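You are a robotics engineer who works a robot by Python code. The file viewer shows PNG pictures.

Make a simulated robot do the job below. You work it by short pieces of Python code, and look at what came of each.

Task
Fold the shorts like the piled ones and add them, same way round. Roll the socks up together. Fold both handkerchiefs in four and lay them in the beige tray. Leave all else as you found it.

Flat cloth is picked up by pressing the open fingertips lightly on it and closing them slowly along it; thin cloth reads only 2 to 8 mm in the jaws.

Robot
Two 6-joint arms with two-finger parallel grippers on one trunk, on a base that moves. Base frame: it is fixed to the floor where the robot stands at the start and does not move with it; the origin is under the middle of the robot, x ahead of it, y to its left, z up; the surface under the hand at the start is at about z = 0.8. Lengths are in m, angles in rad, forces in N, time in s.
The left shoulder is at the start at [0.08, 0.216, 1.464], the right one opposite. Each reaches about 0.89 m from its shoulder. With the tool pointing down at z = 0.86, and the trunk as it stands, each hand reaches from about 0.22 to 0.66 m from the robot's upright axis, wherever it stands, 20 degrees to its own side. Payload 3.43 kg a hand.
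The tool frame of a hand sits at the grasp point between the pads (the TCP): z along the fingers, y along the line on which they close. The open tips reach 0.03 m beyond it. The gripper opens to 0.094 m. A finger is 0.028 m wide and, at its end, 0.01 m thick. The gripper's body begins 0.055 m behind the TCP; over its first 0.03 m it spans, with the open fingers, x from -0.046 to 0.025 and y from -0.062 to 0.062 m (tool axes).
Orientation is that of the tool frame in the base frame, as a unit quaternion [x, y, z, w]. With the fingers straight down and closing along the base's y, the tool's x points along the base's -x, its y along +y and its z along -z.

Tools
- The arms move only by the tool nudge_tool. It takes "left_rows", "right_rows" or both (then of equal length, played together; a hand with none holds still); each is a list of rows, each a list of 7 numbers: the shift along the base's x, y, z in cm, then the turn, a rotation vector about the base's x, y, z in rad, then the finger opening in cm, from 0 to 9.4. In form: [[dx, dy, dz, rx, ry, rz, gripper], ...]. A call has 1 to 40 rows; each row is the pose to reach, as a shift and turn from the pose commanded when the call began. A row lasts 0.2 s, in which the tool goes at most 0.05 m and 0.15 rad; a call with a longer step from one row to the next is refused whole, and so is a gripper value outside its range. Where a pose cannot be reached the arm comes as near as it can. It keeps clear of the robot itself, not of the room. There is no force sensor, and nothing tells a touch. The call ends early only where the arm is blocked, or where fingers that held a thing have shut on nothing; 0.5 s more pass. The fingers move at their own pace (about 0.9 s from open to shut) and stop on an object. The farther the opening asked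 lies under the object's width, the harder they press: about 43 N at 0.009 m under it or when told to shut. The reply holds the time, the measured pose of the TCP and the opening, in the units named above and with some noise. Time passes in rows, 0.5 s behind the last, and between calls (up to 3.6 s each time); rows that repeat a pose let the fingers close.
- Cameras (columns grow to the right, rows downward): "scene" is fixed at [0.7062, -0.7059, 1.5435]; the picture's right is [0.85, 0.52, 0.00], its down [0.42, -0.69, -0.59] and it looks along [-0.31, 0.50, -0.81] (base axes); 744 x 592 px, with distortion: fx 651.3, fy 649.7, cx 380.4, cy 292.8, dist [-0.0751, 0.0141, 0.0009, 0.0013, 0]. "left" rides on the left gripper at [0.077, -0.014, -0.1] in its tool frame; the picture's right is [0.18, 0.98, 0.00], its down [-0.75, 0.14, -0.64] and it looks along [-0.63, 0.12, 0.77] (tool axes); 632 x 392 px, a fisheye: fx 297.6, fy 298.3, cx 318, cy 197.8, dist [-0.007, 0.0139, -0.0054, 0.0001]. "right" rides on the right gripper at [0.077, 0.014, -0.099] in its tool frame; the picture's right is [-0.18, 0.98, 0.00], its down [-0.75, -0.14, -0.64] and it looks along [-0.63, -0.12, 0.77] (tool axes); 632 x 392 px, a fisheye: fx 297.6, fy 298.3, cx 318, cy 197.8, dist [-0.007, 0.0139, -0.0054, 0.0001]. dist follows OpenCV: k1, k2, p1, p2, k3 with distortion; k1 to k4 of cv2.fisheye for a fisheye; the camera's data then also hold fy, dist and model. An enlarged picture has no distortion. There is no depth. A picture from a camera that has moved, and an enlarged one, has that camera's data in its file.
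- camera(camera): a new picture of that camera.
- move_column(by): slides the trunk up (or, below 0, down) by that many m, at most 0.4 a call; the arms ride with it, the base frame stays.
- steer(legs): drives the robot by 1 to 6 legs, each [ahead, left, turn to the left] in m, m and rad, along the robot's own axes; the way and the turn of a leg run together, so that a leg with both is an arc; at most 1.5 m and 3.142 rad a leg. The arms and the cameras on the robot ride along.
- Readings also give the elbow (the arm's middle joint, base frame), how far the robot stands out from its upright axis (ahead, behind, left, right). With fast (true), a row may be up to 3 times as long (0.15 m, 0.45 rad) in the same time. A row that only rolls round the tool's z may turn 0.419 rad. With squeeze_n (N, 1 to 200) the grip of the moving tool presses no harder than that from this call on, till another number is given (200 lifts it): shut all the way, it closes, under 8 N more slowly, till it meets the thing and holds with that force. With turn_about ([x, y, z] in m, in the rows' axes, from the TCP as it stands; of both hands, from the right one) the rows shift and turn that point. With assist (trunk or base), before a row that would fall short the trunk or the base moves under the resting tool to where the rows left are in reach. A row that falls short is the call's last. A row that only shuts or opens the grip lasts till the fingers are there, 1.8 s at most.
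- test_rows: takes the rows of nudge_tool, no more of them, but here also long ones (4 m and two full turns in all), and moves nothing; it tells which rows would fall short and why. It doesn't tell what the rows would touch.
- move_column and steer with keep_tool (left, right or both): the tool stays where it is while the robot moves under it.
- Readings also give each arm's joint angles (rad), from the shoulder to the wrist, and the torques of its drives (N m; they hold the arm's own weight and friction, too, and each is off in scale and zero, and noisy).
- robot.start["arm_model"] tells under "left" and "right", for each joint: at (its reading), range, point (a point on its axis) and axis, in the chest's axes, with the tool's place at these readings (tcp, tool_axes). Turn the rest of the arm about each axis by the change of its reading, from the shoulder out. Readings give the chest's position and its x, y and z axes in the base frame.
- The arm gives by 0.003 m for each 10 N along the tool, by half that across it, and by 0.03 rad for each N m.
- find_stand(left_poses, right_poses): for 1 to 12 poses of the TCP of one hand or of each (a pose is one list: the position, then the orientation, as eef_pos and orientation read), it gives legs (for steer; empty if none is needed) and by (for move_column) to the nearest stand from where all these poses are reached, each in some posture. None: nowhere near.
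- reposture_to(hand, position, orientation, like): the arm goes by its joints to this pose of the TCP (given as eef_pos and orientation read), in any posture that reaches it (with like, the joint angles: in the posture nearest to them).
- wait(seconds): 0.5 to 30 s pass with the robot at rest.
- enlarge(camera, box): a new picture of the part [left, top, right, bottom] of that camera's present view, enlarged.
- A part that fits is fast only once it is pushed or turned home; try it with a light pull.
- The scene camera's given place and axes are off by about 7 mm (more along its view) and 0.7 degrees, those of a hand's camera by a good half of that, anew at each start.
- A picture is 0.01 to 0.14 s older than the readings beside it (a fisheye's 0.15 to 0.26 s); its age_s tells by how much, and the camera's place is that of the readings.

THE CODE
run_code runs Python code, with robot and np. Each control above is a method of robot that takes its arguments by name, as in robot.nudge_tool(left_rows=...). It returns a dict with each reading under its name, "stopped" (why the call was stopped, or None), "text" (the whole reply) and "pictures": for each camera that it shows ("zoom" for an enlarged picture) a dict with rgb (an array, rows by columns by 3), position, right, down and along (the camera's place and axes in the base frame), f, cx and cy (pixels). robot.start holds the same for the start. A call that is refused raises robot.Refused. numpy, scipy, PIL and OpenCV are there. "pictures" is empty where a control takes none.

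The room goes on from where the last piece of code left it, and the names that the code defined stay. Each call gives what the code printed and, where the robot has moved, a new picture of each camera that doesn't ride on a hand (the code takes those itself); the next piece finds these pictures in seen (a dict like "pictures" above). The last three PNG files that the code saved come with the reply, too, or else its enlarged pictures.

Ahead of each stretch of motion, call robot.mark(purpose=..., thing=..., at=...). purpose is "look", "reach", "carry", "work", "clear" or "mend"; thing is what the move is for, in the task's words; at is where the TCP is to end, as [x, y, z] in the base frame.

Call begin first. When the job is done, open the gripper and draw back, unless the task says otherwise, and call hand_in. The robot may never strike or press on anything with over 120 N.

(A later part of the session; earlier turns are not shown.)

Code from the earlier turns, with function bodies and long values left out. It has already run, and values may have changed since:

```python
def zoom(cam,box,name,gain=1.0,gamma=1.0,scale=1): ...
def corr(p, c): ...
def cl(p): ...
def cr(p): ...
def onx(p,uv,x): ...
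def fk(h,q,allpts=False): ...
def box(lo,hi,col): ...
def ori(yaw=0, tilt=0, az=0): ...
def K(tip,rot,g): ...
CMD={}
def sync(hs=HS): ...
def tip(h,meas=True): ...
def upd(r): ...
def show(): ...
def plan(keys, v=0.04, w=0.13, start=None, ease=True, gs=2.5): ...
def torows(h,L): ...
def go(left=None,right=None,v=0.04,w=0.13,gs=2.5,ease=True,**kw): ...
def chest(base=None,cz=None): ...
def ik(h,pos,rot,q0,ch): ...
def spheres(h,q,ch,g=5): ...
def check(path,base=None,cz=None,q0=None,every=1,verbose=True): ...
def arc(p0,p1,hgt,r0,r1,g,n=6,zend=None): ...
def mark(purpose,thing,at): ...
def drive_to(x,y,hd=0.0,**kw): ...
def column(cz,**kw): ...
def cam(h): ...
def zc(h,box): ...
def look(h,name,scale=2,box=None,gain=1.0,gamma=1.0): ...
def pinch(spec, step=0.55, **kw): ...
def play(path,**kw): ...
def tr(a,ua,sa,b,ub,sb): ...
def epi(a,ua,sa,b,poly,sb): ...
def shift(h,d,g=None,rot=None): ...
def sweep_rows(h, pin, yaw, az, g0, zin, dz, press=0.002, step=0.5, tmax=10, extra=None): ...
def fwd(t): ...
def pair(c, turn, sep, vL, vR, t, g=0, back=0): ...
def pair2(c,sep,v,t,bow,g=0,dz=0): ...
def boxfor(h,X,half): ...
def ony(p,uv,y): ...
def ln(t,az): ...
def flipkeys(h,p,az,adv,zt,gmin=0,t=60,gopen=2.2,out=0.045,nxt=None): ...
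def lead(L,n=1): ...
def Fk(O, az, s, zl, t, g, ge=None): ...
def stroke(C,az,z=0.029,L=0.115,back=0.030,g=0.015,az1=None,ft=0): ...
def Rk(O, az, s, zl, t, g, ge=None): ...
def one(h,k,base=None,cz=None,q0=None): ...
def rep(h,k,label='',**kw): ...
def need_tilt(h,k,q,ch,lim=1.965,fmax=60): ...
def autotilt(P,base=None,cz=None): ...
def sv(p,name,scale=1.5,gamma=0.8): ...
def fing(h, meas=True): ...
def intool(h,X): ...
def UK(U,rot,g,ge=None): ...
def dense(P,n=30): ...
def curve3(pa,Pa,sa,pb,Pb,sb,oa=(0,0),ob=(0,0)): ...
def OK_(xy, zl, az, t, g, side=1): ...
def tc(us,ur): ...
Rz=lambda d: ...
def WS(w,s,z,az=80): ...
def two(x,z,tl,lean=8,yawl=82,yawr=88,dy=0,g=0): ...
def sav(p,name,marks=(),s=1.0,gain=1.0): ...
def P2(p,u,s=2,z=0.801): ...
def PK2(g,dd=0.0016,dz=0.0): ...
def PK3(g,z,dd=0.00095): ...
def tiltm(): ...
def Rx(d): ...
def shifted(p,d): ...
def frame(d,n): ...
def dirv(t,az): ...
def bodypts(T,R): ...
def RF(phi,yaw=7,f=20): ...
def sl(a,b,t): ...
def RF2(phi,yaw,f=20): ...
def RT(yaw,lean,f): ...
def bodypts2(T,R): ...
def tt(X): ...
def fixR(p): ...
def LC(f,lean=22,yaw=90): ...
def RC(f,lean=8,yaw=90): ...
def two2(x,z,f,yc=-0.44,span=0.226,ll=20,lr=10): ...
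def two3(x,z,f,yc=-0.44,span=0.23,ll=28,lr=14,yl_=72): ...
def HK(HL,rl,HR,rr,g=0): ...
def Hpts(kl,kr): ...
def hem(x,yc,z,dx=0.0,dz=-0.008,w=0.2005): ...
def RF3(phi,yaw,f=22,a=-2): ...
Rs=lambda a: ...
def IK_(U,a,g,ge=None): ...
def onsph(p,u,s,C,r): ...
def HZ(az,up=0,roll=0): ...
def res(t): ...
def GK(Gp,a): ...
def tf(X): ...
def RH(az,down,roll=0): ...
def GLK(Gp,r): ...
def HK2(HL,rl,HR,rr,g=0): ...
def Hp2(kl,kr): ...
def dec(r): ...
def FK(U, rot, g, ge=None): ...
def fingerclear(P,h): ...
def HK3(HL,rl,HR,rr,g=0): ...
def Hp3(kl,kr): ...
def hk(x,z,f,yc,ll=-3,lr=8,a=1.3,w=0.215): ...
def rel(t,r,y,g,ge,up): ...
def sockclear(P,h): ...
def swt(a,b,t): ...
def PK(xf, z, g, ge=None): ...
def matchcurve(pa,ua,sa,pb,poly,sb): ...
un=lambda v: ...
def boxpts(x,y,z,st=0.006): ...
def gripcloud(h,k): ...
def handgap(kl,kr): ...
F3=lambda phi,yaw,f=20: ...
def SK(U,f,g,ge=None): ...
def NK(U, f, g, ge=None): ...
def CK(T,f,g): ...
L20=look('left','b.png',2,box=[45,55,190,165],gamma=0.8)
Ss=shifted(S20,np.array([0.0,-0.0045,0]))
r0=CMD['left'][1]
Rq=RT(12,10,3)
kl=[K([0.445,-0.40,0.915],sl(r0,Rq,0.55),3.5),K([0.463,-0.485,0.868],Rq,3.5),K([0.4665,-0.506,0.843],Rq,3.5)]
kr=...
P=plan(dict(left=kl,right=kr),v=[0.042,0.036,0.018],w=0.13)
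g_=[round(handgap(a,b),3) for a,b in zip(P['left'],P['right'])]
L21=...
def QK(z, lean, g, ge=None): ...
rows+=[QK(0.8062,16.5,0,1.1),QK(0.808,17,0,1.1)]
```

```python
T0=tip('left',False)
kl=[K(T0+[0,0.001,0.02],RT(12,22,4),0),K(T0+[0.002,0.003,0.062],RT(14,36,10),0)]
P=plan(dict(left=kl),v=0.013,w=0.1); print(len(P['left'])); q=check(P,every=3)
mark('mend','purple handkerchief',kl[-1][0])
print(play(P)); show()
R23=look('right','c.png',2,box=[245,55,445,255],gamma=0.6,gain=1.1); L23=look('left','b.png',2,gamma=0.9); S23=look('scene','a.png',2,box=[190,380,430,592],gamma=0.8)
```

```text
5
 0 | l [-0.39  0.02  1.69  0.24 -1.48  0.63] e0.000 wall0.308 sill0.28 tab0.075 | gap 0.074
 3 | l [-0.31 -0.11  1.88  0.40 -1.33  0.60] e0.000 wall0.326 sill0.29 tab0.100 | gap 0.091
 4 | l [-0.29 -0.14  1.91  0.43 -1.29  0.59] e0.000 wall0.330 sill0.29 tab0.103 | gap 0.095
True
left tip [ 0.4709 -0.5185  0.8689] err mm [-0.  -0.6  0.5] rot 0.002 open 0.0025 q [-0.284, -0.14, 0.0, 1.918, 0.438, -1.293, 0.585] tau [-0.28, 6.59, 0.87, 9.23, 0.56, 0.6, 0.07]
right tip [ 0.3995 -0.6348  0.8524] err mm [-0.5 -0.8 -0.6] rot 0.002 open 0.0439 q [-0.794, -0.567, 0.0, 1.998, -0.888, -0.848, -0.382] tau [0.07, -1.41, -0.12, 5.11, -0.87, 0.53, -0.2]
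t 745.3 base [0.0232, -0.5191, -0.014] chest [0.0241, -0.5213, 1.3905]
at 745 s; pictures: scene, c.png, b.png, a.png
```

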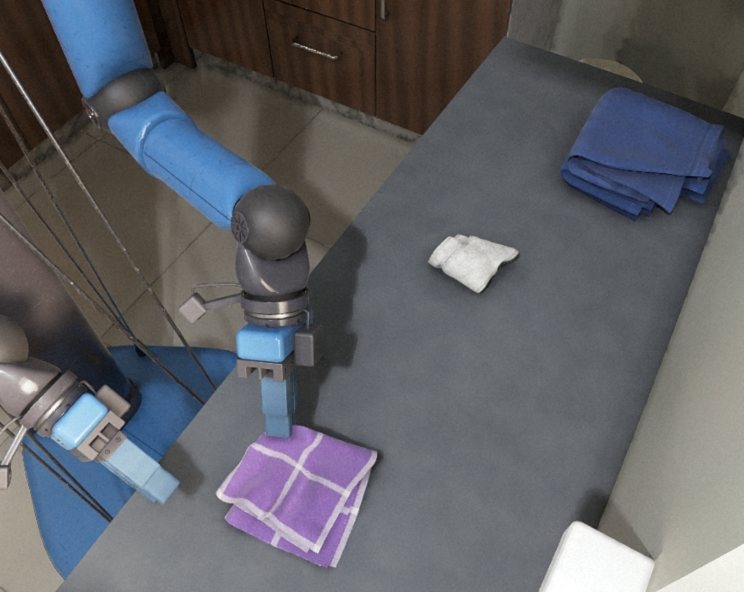

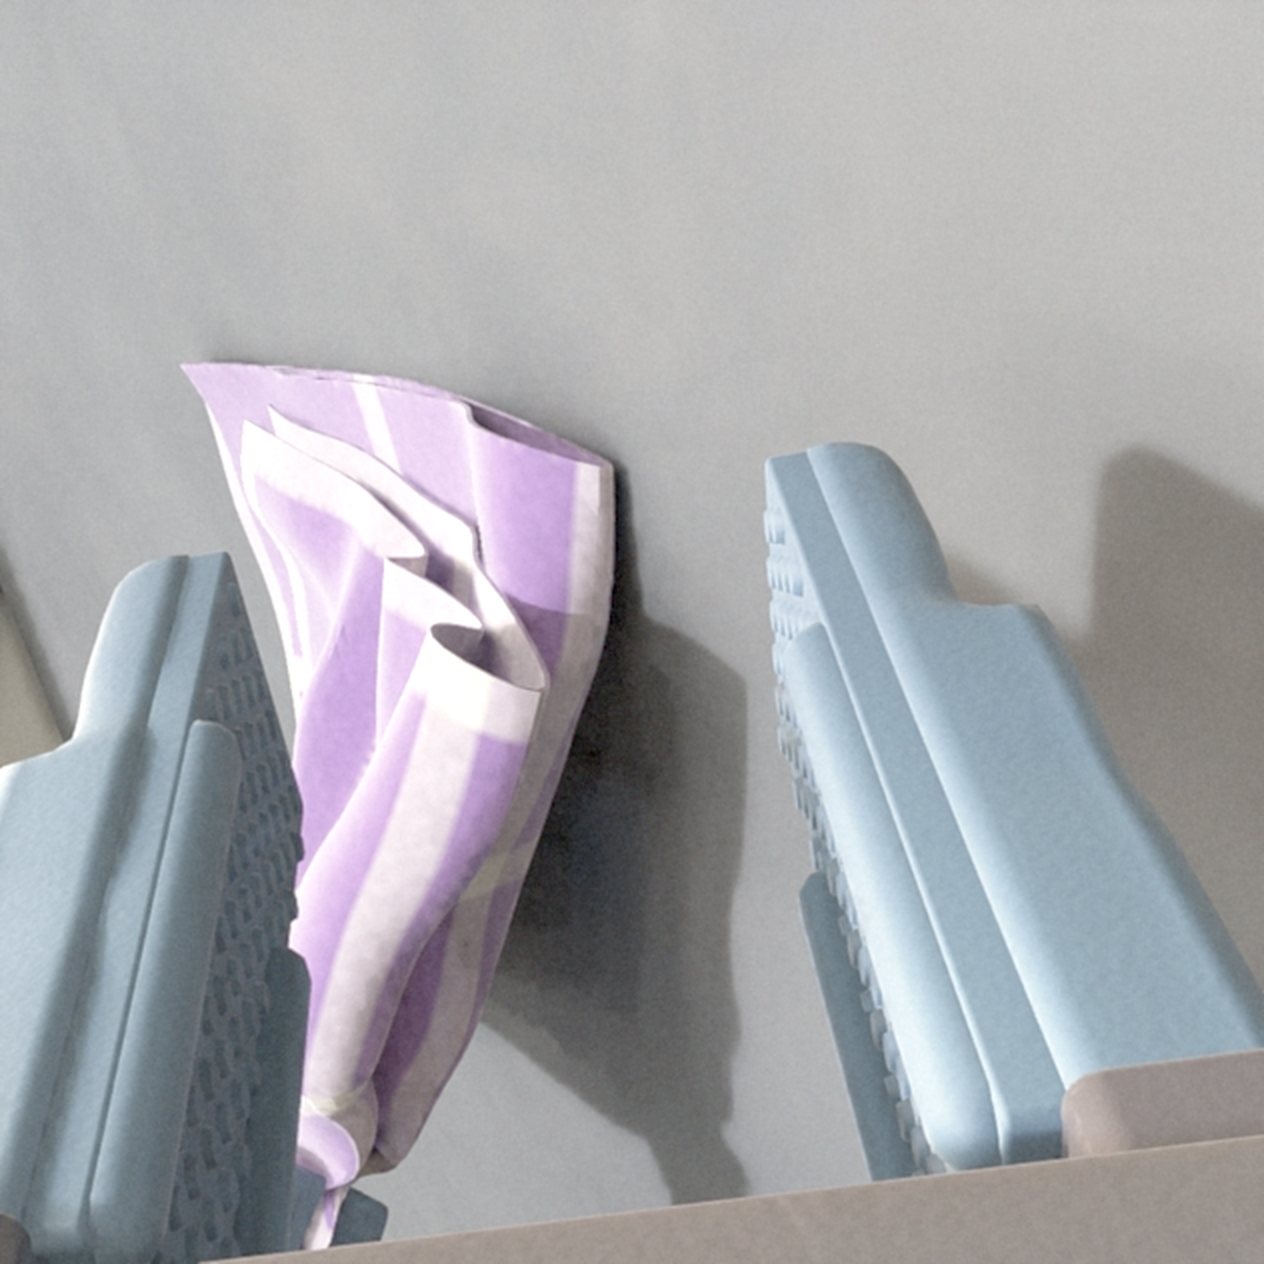

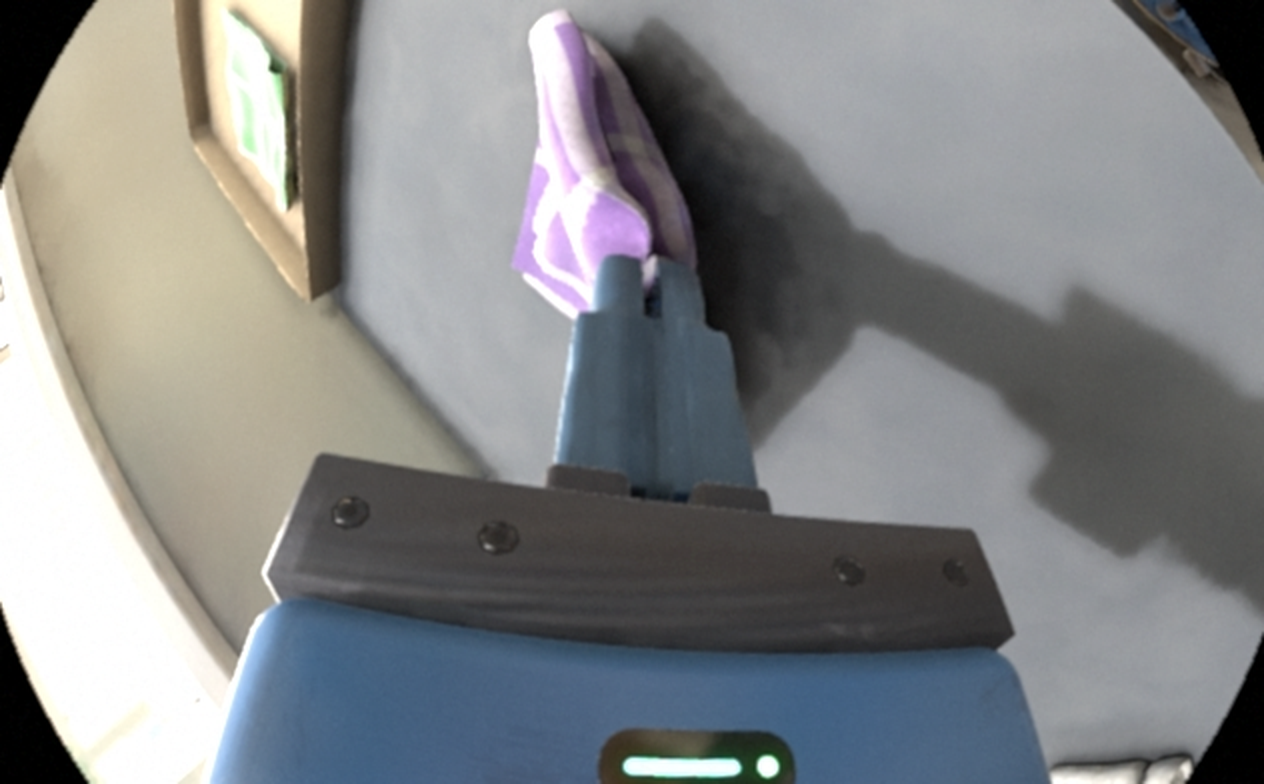

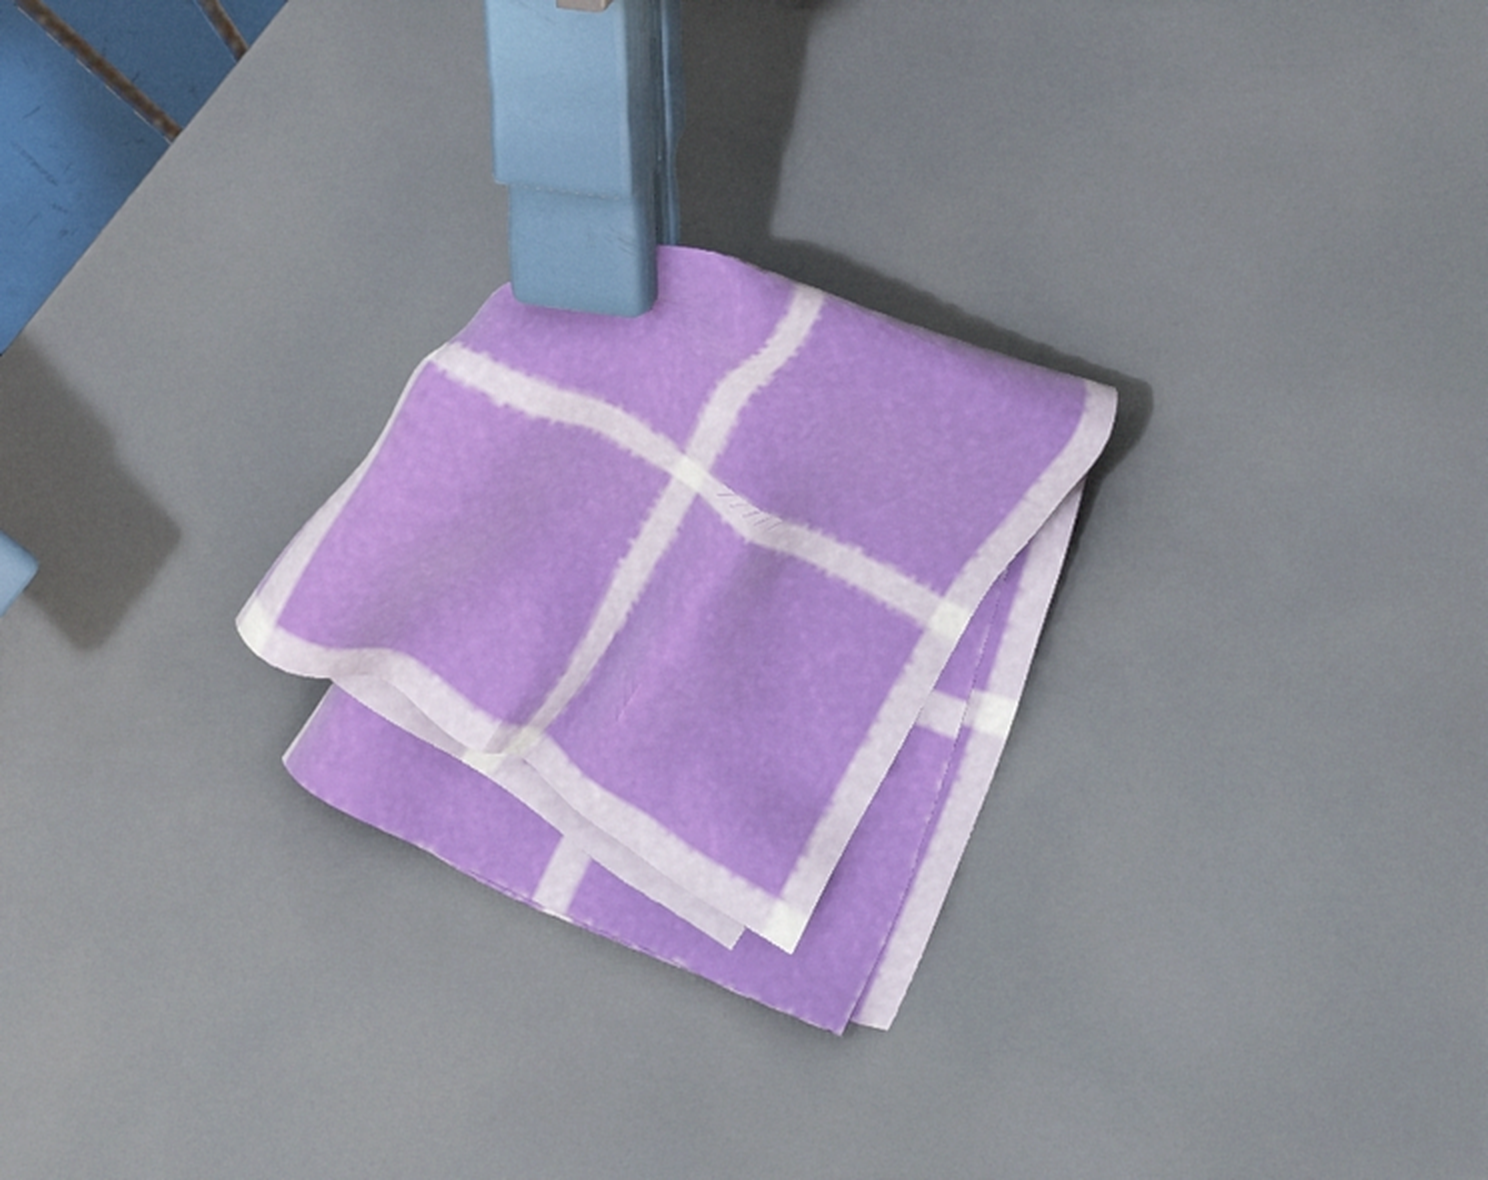

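```python
Ss=shifted(S23,np.array([0.0,-0.0045,0])); Rf=fixR(R23)
Lz=look('left','b.png',2,box=[240,0,390,170],gamma=0.7)
print('upper end',tr(Ss,(238,622),2,Rf,(470,680),2),tr(Rf,(510,690),2,L23,(555,12),2))
print('upper stripe',tr(Ss,(432,357),2,Rf,(325,1103),2),tr(Rf,(345,1103),2,L23,(590,178),2))
print('lower end',tr(Ss,(283,762),2,Rf,(605,465),2))
print('lower stripe',tr(Rf,(490,880),2,L23,(632,145),2))
print('corner',tr(Rf,(395,1168),2,L23,(690,262),2))
for n,u,z in (('L4',(795,953),0.812),('L3',(733,948),0.807),('L2',(842,1036),0.804),('L1',(888,1030),0.802),('fold far',(1116,390),0.825)): print(n,P2(Ss,u,2,z))
print('L4',tr(Ss,(795,953),2,Rf,(245,421),2),'L3',tr(Ss,(733,948),2,Rf,(270,405),2),'L2',tr(Ss,(842,1036),2,Rf,(181,364),2))
```

```text
upper end (array([ 0.4379, -0.607 ,  0.8348]), np.float64(0.0014)) (array([ 0.44  , -0.6033,  0.8287]), np.float64(0.0004))
upper stripe (array([ 0.4484, -0.5481,  0.8658]), np.float64(0.0004)) (array([ 0.4511, -0.5458,  0.8639]), np.float64(0.0021))
lower end (array([ 0.4512, -0.619 ,  0.8016]), np.float64(0.0002))
lower stripe (array([ 0.4626, -0.5584,  0.8264]), np.float64(0.0016))
corner (array([ 0.4599, -0.516 ,  0.8546]), np.float64(0.0004))
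L4 [ 0.5656 -0.597   0.812 ]
L3 [ 0.5534 -0.6018  0.807 ]
L2 [ 0.5808 -0.6039  0.804 ]
L1 [ 0.5877 -0.598   0.802 ]
fold far [ 0.5626 -0.4684  0.825 ]
L4 (array([ 0.5637, -0.5959,  0.8016]), np.float64(0.0005)) L3 (array([ 0.5523, -0.6015,  0.8009]), np.float64(0.0006)) L2 (array([ 0.5809, -0.6042,  0.804 ]), np.float64(0.0002))
at 745 s; pictures: b.png
```

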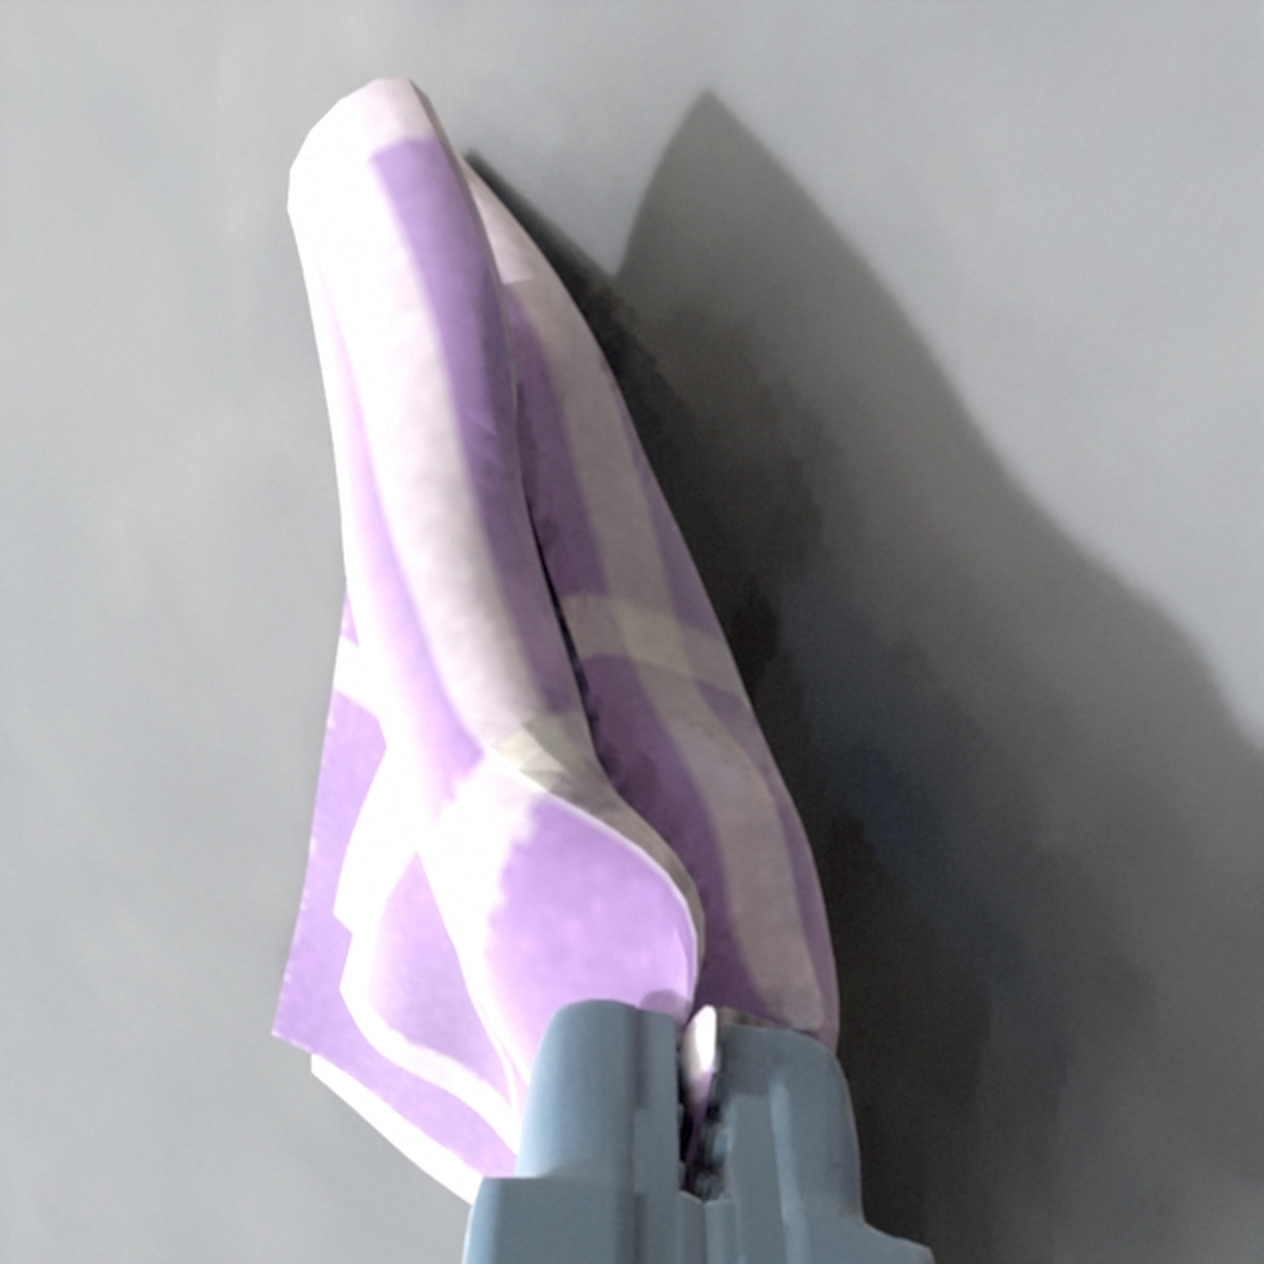

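```python
Td=np.array([0.451,-0.501,0.8215]); rd=RT(22,20,4); dd=rd.apply([0,0,1])
kl=[K([0.460,-0.508,0.848],RT(18,30,8),0),K(Td,rd,0),K(Td-0.002*dd,rd,1.6),K(Td+[-0.003,0.003,0.016],RT(24,12,3),3.0),K(Td+[-0.008,0.008,0.032],RT(26,8,2),4.4)]
P=plan(dict(left=kl),v=[0.012,0.010,0.004,0.009,0.01],w=0.1,gs=0.7); print(len(P['left'])); q=check(P,every=4)
print([round(handgap(k,CMD['right']),3) for k in P['left'][::2]])
mark('mend','purple handkerchief',kl[-1][0])
print(play(P)); show()
R24=look('right','c.png',2,box=[265,55,465,255],gamma=0.6,gain=1.1); L24=look('left','b.png',2,gamma=0.9); S24=look('scene','a.png',2,box=[190,380,430,592],gamma=0.8)
```

```text
12
 0 | l [-0.30 -0.14  1.91  0.40 -1.30  0.61] e0.000 wall0.332 sill0.29 tab0.100 | gap 0.091
 4 | l [-0.39 -0.08  1.82  0.19 -1.44  0.80] e0.000 wall0.336 sill0.30 tab0.081 | gap 0.067
 8 | l [-0.43 -0.04  1.83  0.11 -1.57  0.88] e0.000 wall0.334 sill0.29 tab0.100 | gap 0.065
11 | l [-0.46  0.01  1.86  0.06 -1.73  0.95] e0.000 wall0.334 sill0.29 tab0.125 | gap 0.064
[0.066, 0.054, 0.041, 0.042, 0.037, 0.045]
True
left tip [ 0.4437 -0.4936  0.8536] err mm [ 0.7 -0.6  0.1] rot 0.001 open 0.0441 q [-0.459, 0.005, 0.0, 1.864, 0.056, -1.737, 0.941] tau [-0.68, 8.66, 1.11, 8.52, 0.12, 0.26, 0.06]
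right tip [ 0.3997 -0.6348  0.8524] err mm [-0.3 -0.8 -0.6] rot 0.002 open 0.0439 q [-0.794, -0.567, 0.0, 1.998, -0.888, -0.848, -0.382] tau [0.1, -1.59, -0.22, 5.15, -0.81, 0.62, -0.21]
t 748.4 base [0.0233, -0.519, -0.014] chest [0.0243, -0.5214, 1.3905]
at 748 s; pictures: scene, c.png, b.png, a.png
```

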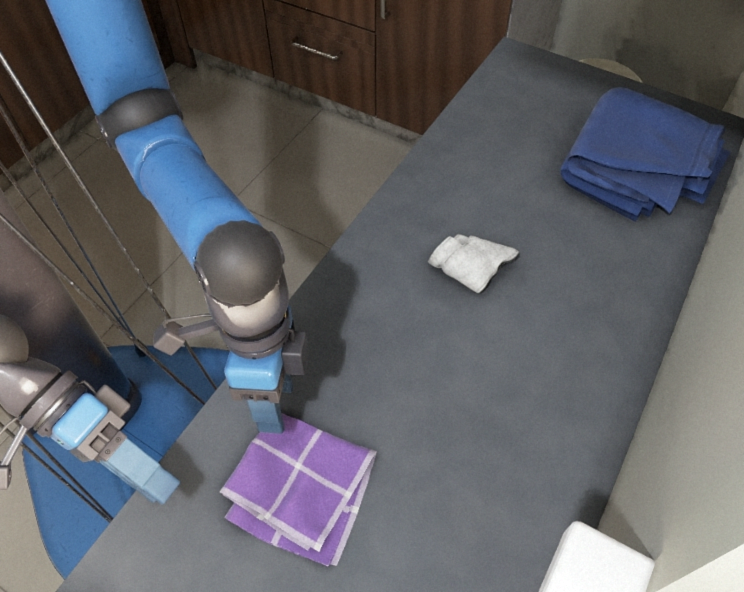

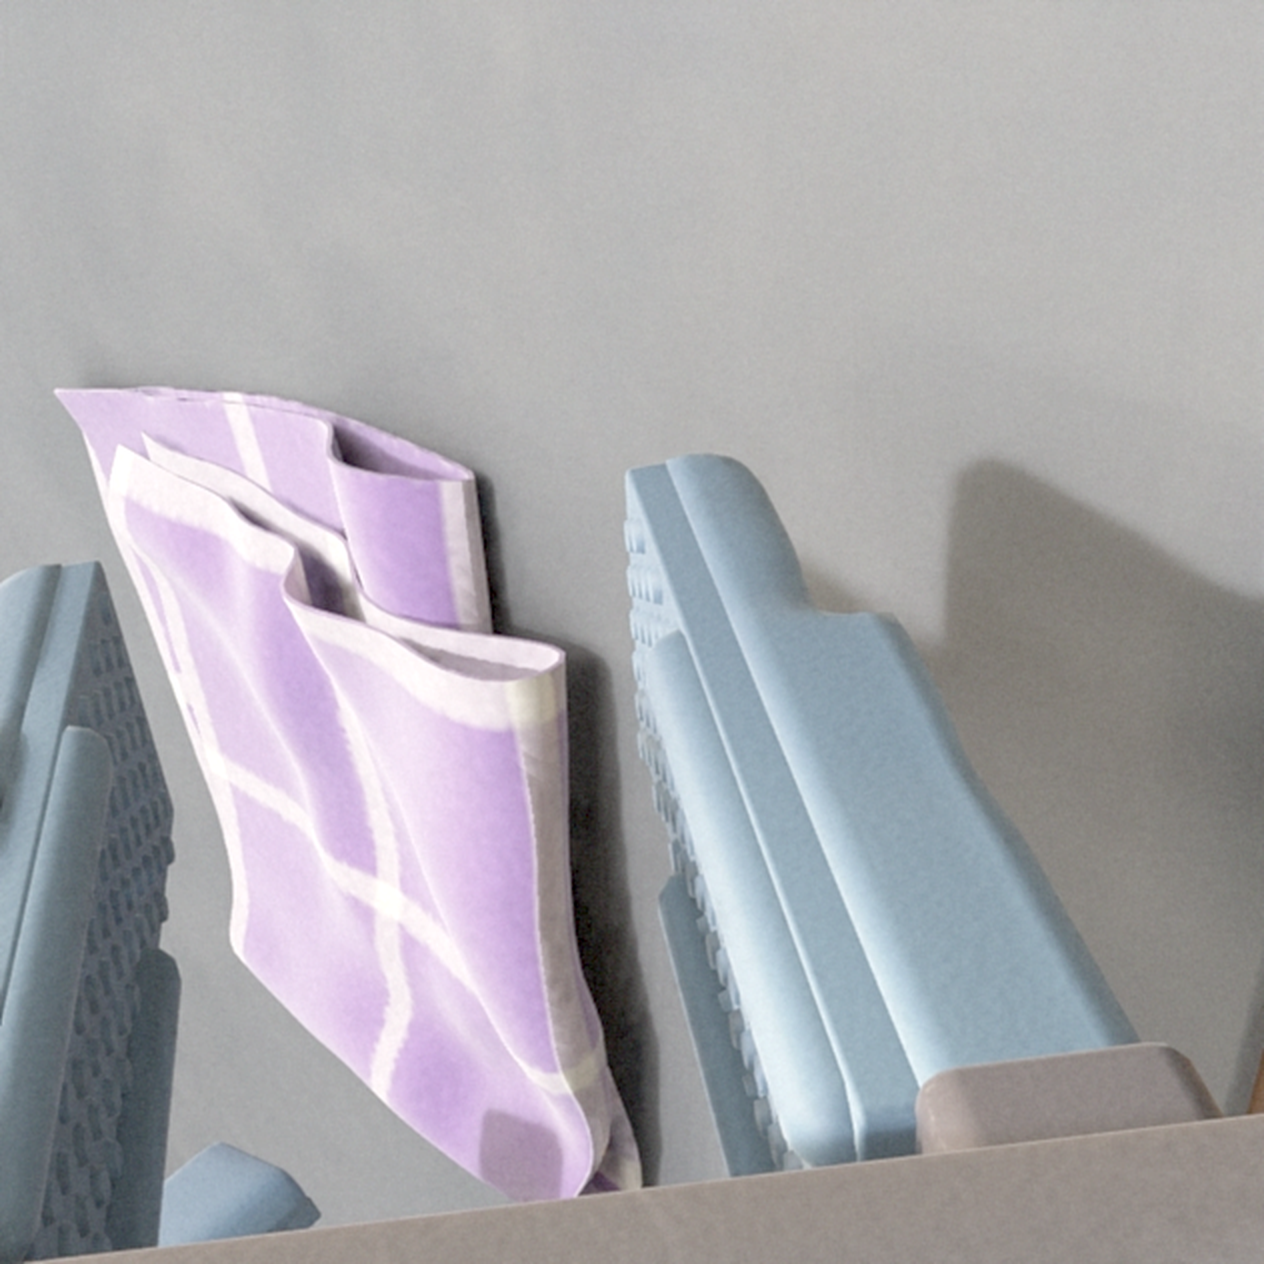

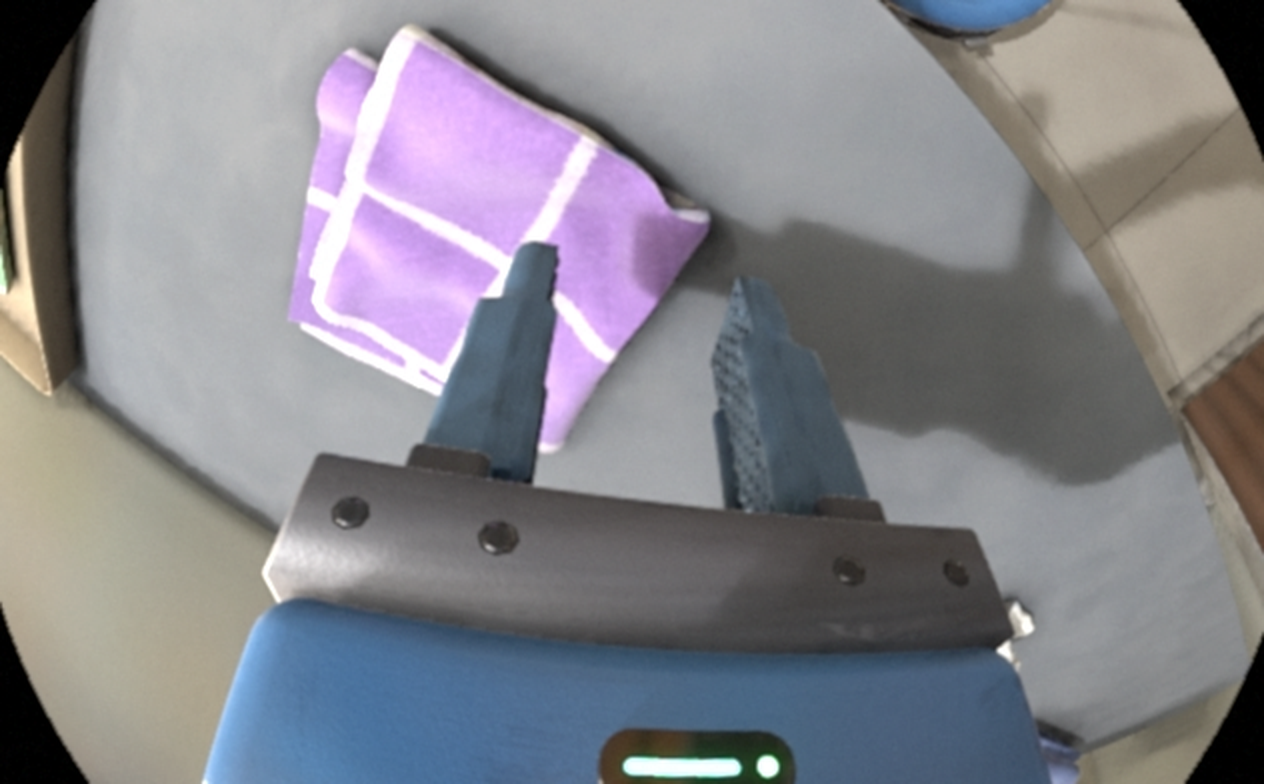

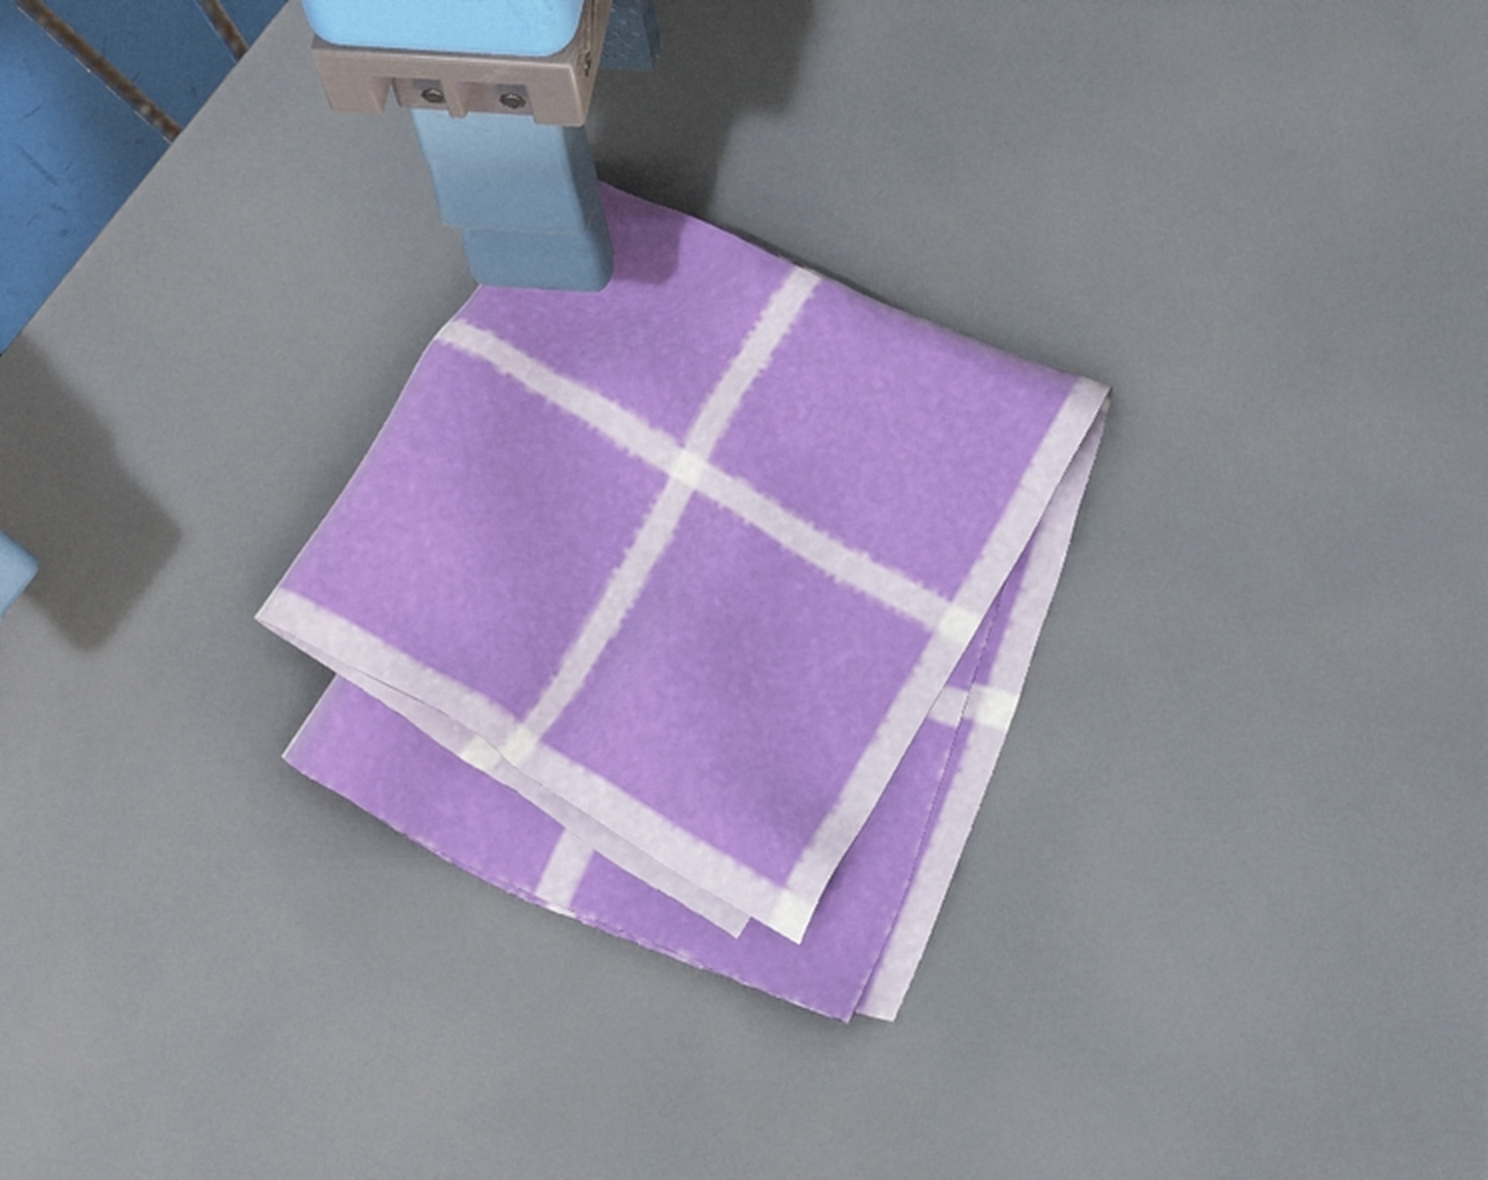

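```python
Ss=shifted(S24,np.array([0.0,-0.0045,0])); Rf=fixR(R24)
Lz=look('left','b.png',2,box=[280,60,390,170],gamma=0.7)
print('upper end',tr(Ss,(255,617),2,L24,(408,25),2),tr(Rf,(560,655),2,L24,(412,27),2))
print('upper stripe',tr(Ss,(440,335),2,L24,(590,140),2),tr(Rf,(585,1078),2,L24,(590,138),2))
print('lower end',tr(Ss,(283,757),2,L24,(350,50),2),tr(Rf,(472,478),2,L24,(350,50),2))
print('corner',P2(L24,(711,217),2,0.808),P2(L24,(711,217),2,0.803),'kink',P2(L24,(665,200),2,0.815))
print('fold mid',tr(Ss,(808,270),2,L24,(612,358),2),'fold far',tr(Ss,(1111,390),2,L24,(552,450),2))
for n,u,z in (('L4',(801,944),0.809),('L3',(737,938),0.806),('L2',(848,1022),0.804),('L1',(894,1021),0.802)): print(n,P2(Ss,u,2,z))
```

```text
upper end (array([ 0.4314, -0.5972,  0.8093]), np.float64(0.0026)) (array([ 0.4361, -0.5971,  0.801 ]), np.float64(0.0003))
upper stripe (array([ 0.4282, -0.529 ,  0.8164]), np.float64(0.002)) (array([ 0.4299, -0.5272,  0.8102]), np.float64(0.0008))
lower end (array([ 0.4523, -0.6159,  0.8018]), np.float64(0.0027)) (array([ 0.4559, -0.6159,  0.7976]), np.float64(0.0002))
corner [ 0.4284 -0.4835  0.808 ] [ 0.4301 -0.4823  0.803 ] kink [ 0.4306 -0.499   0.815 ]
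fold mid (array([ 0.4881, -0.4771,  0.8164]), np.float64(0.0002)) fold far (array([ 0.5575, -0.4632,  0.804 ]), np.float64(0.0012))
L4 [ 0.5651 -0.5945  0.809 ]
L3 [ 0.5528 -0.5997  0.806 ]
L2 [ 0.5804 -0.6012  0.804 ]
L1 [ 0.5878 -0.596   0.802 ]
at 748 s; pictures: b.png
```

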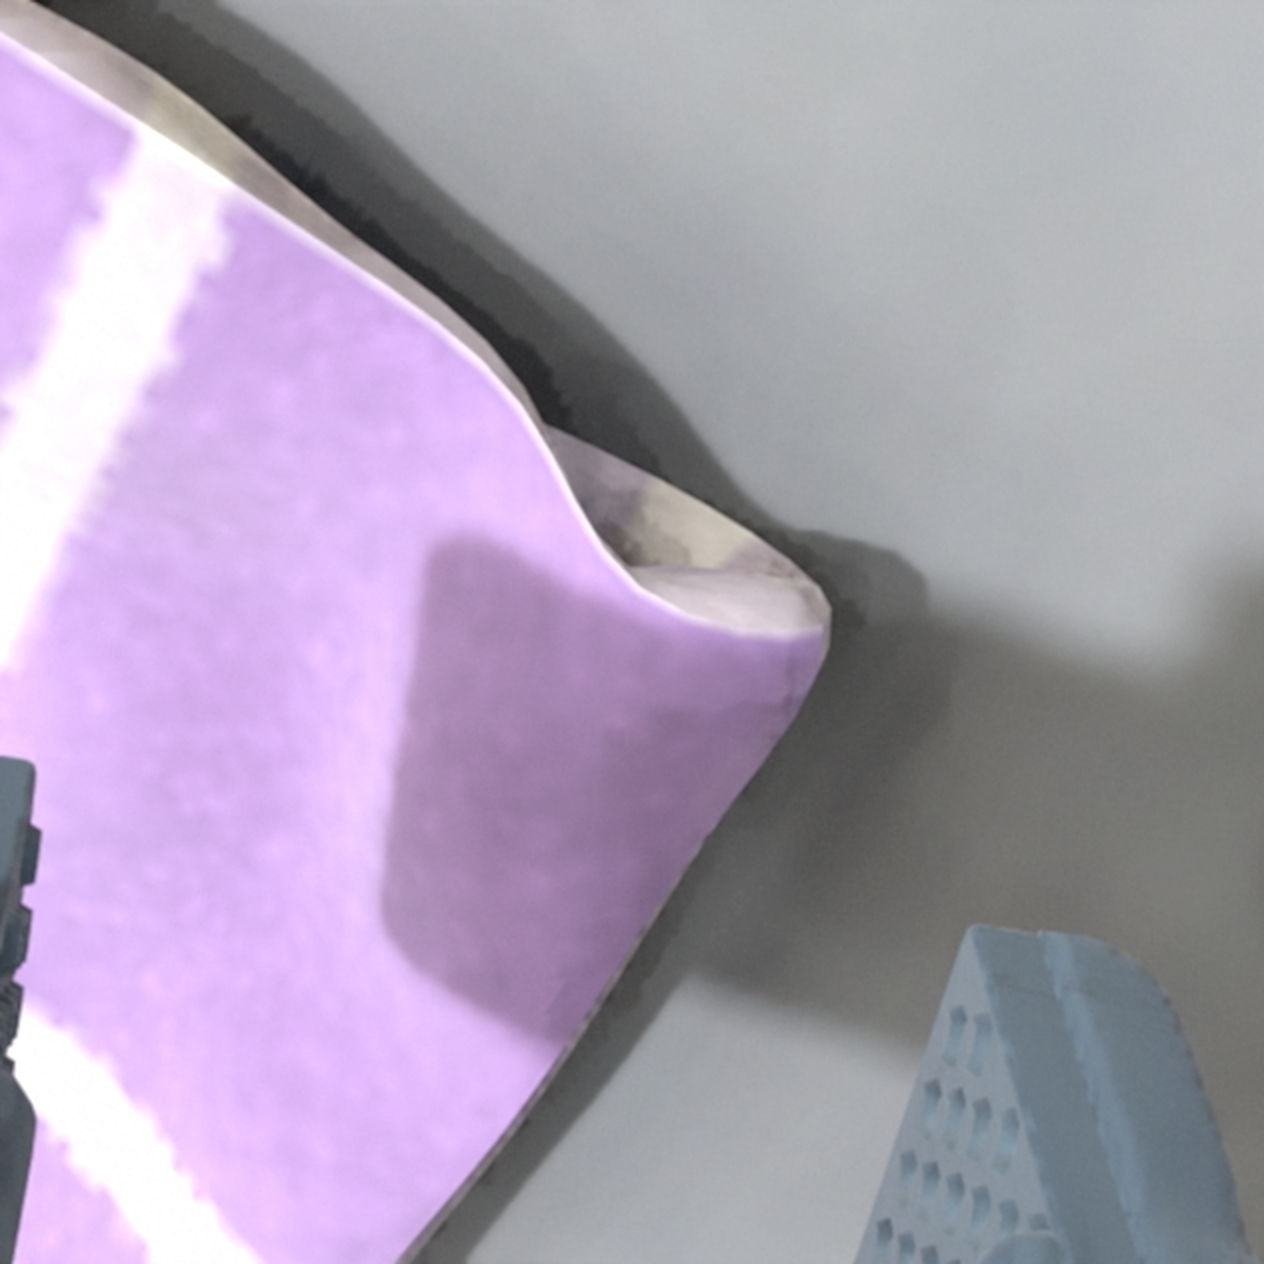

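```python
def QK(z,lean,g,ge=None,U=(0.4495,-0.5055)):
    r=RT(26,lean,1); ge=g if ge is None else ge
    return K(np.array([U[0],U[1],z])+r.apply([0,1,0])*ge/200,r,g)
rows=[QK(0.846,7,4.7),QK(0.832,5,4.8),QK(0.819,4,4.8),QK(0.809,3.4,4.8),QK(0.8036,3.4,4.8)]
print([round(float(gripcloud('left',k)[:,2].min()),4) for k in rows], round(min(handgap(k,CMD['right']) for k in rows),3), round(handgap(QK(0.8036,10,0,1.1),CMD['right']),3))
if min(handgap(k,CMD['right']) for k in rows)>0.012:
    mark('mend','purple handkerchief',rows[-1][0])
    print(play(dict(left=rows))); show()
    R25=look('right','c.png',2,box=[300,170,420,270],gamma=0.6,gain=1.1); L25=look('left','b.png',2,box=[250,60,410,200],gamma=0.7)
```

```text
[0.8387, 0.8266, 0.8146, 0.8053, 0.7999] 0.026 0.023
True
left tip [ 0.4392 -0.4844  0.8027] err mm [ 0.2 -0.5  0.5] rot 0.006 open 0.0481 q [-0.466, 0.016, 0.0, 1.698, 0.017, -1.651, 0.937] tau [-1.22, 8.05, 1.25, 8.2, 0.09, 0.25, 0.12]
right tip [ 0.3996 -0.6348  0.8525] err mm [-0.4 -0.8 -0.5] rot 0.001 open 0.0439 q [-0.794, -0.567, 0.0, 1.998, -0.888, -0.848, -0.382] tau [0.03, -1.61, -0.19, 4.93, -0.86, 0.64, -0.18]
t 749.7 base [0.0232, -0.519, -0.014] chest [0.024, -0.5212, 1.3905]
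at 750 s; pictures: scene, c.png, b.png
```

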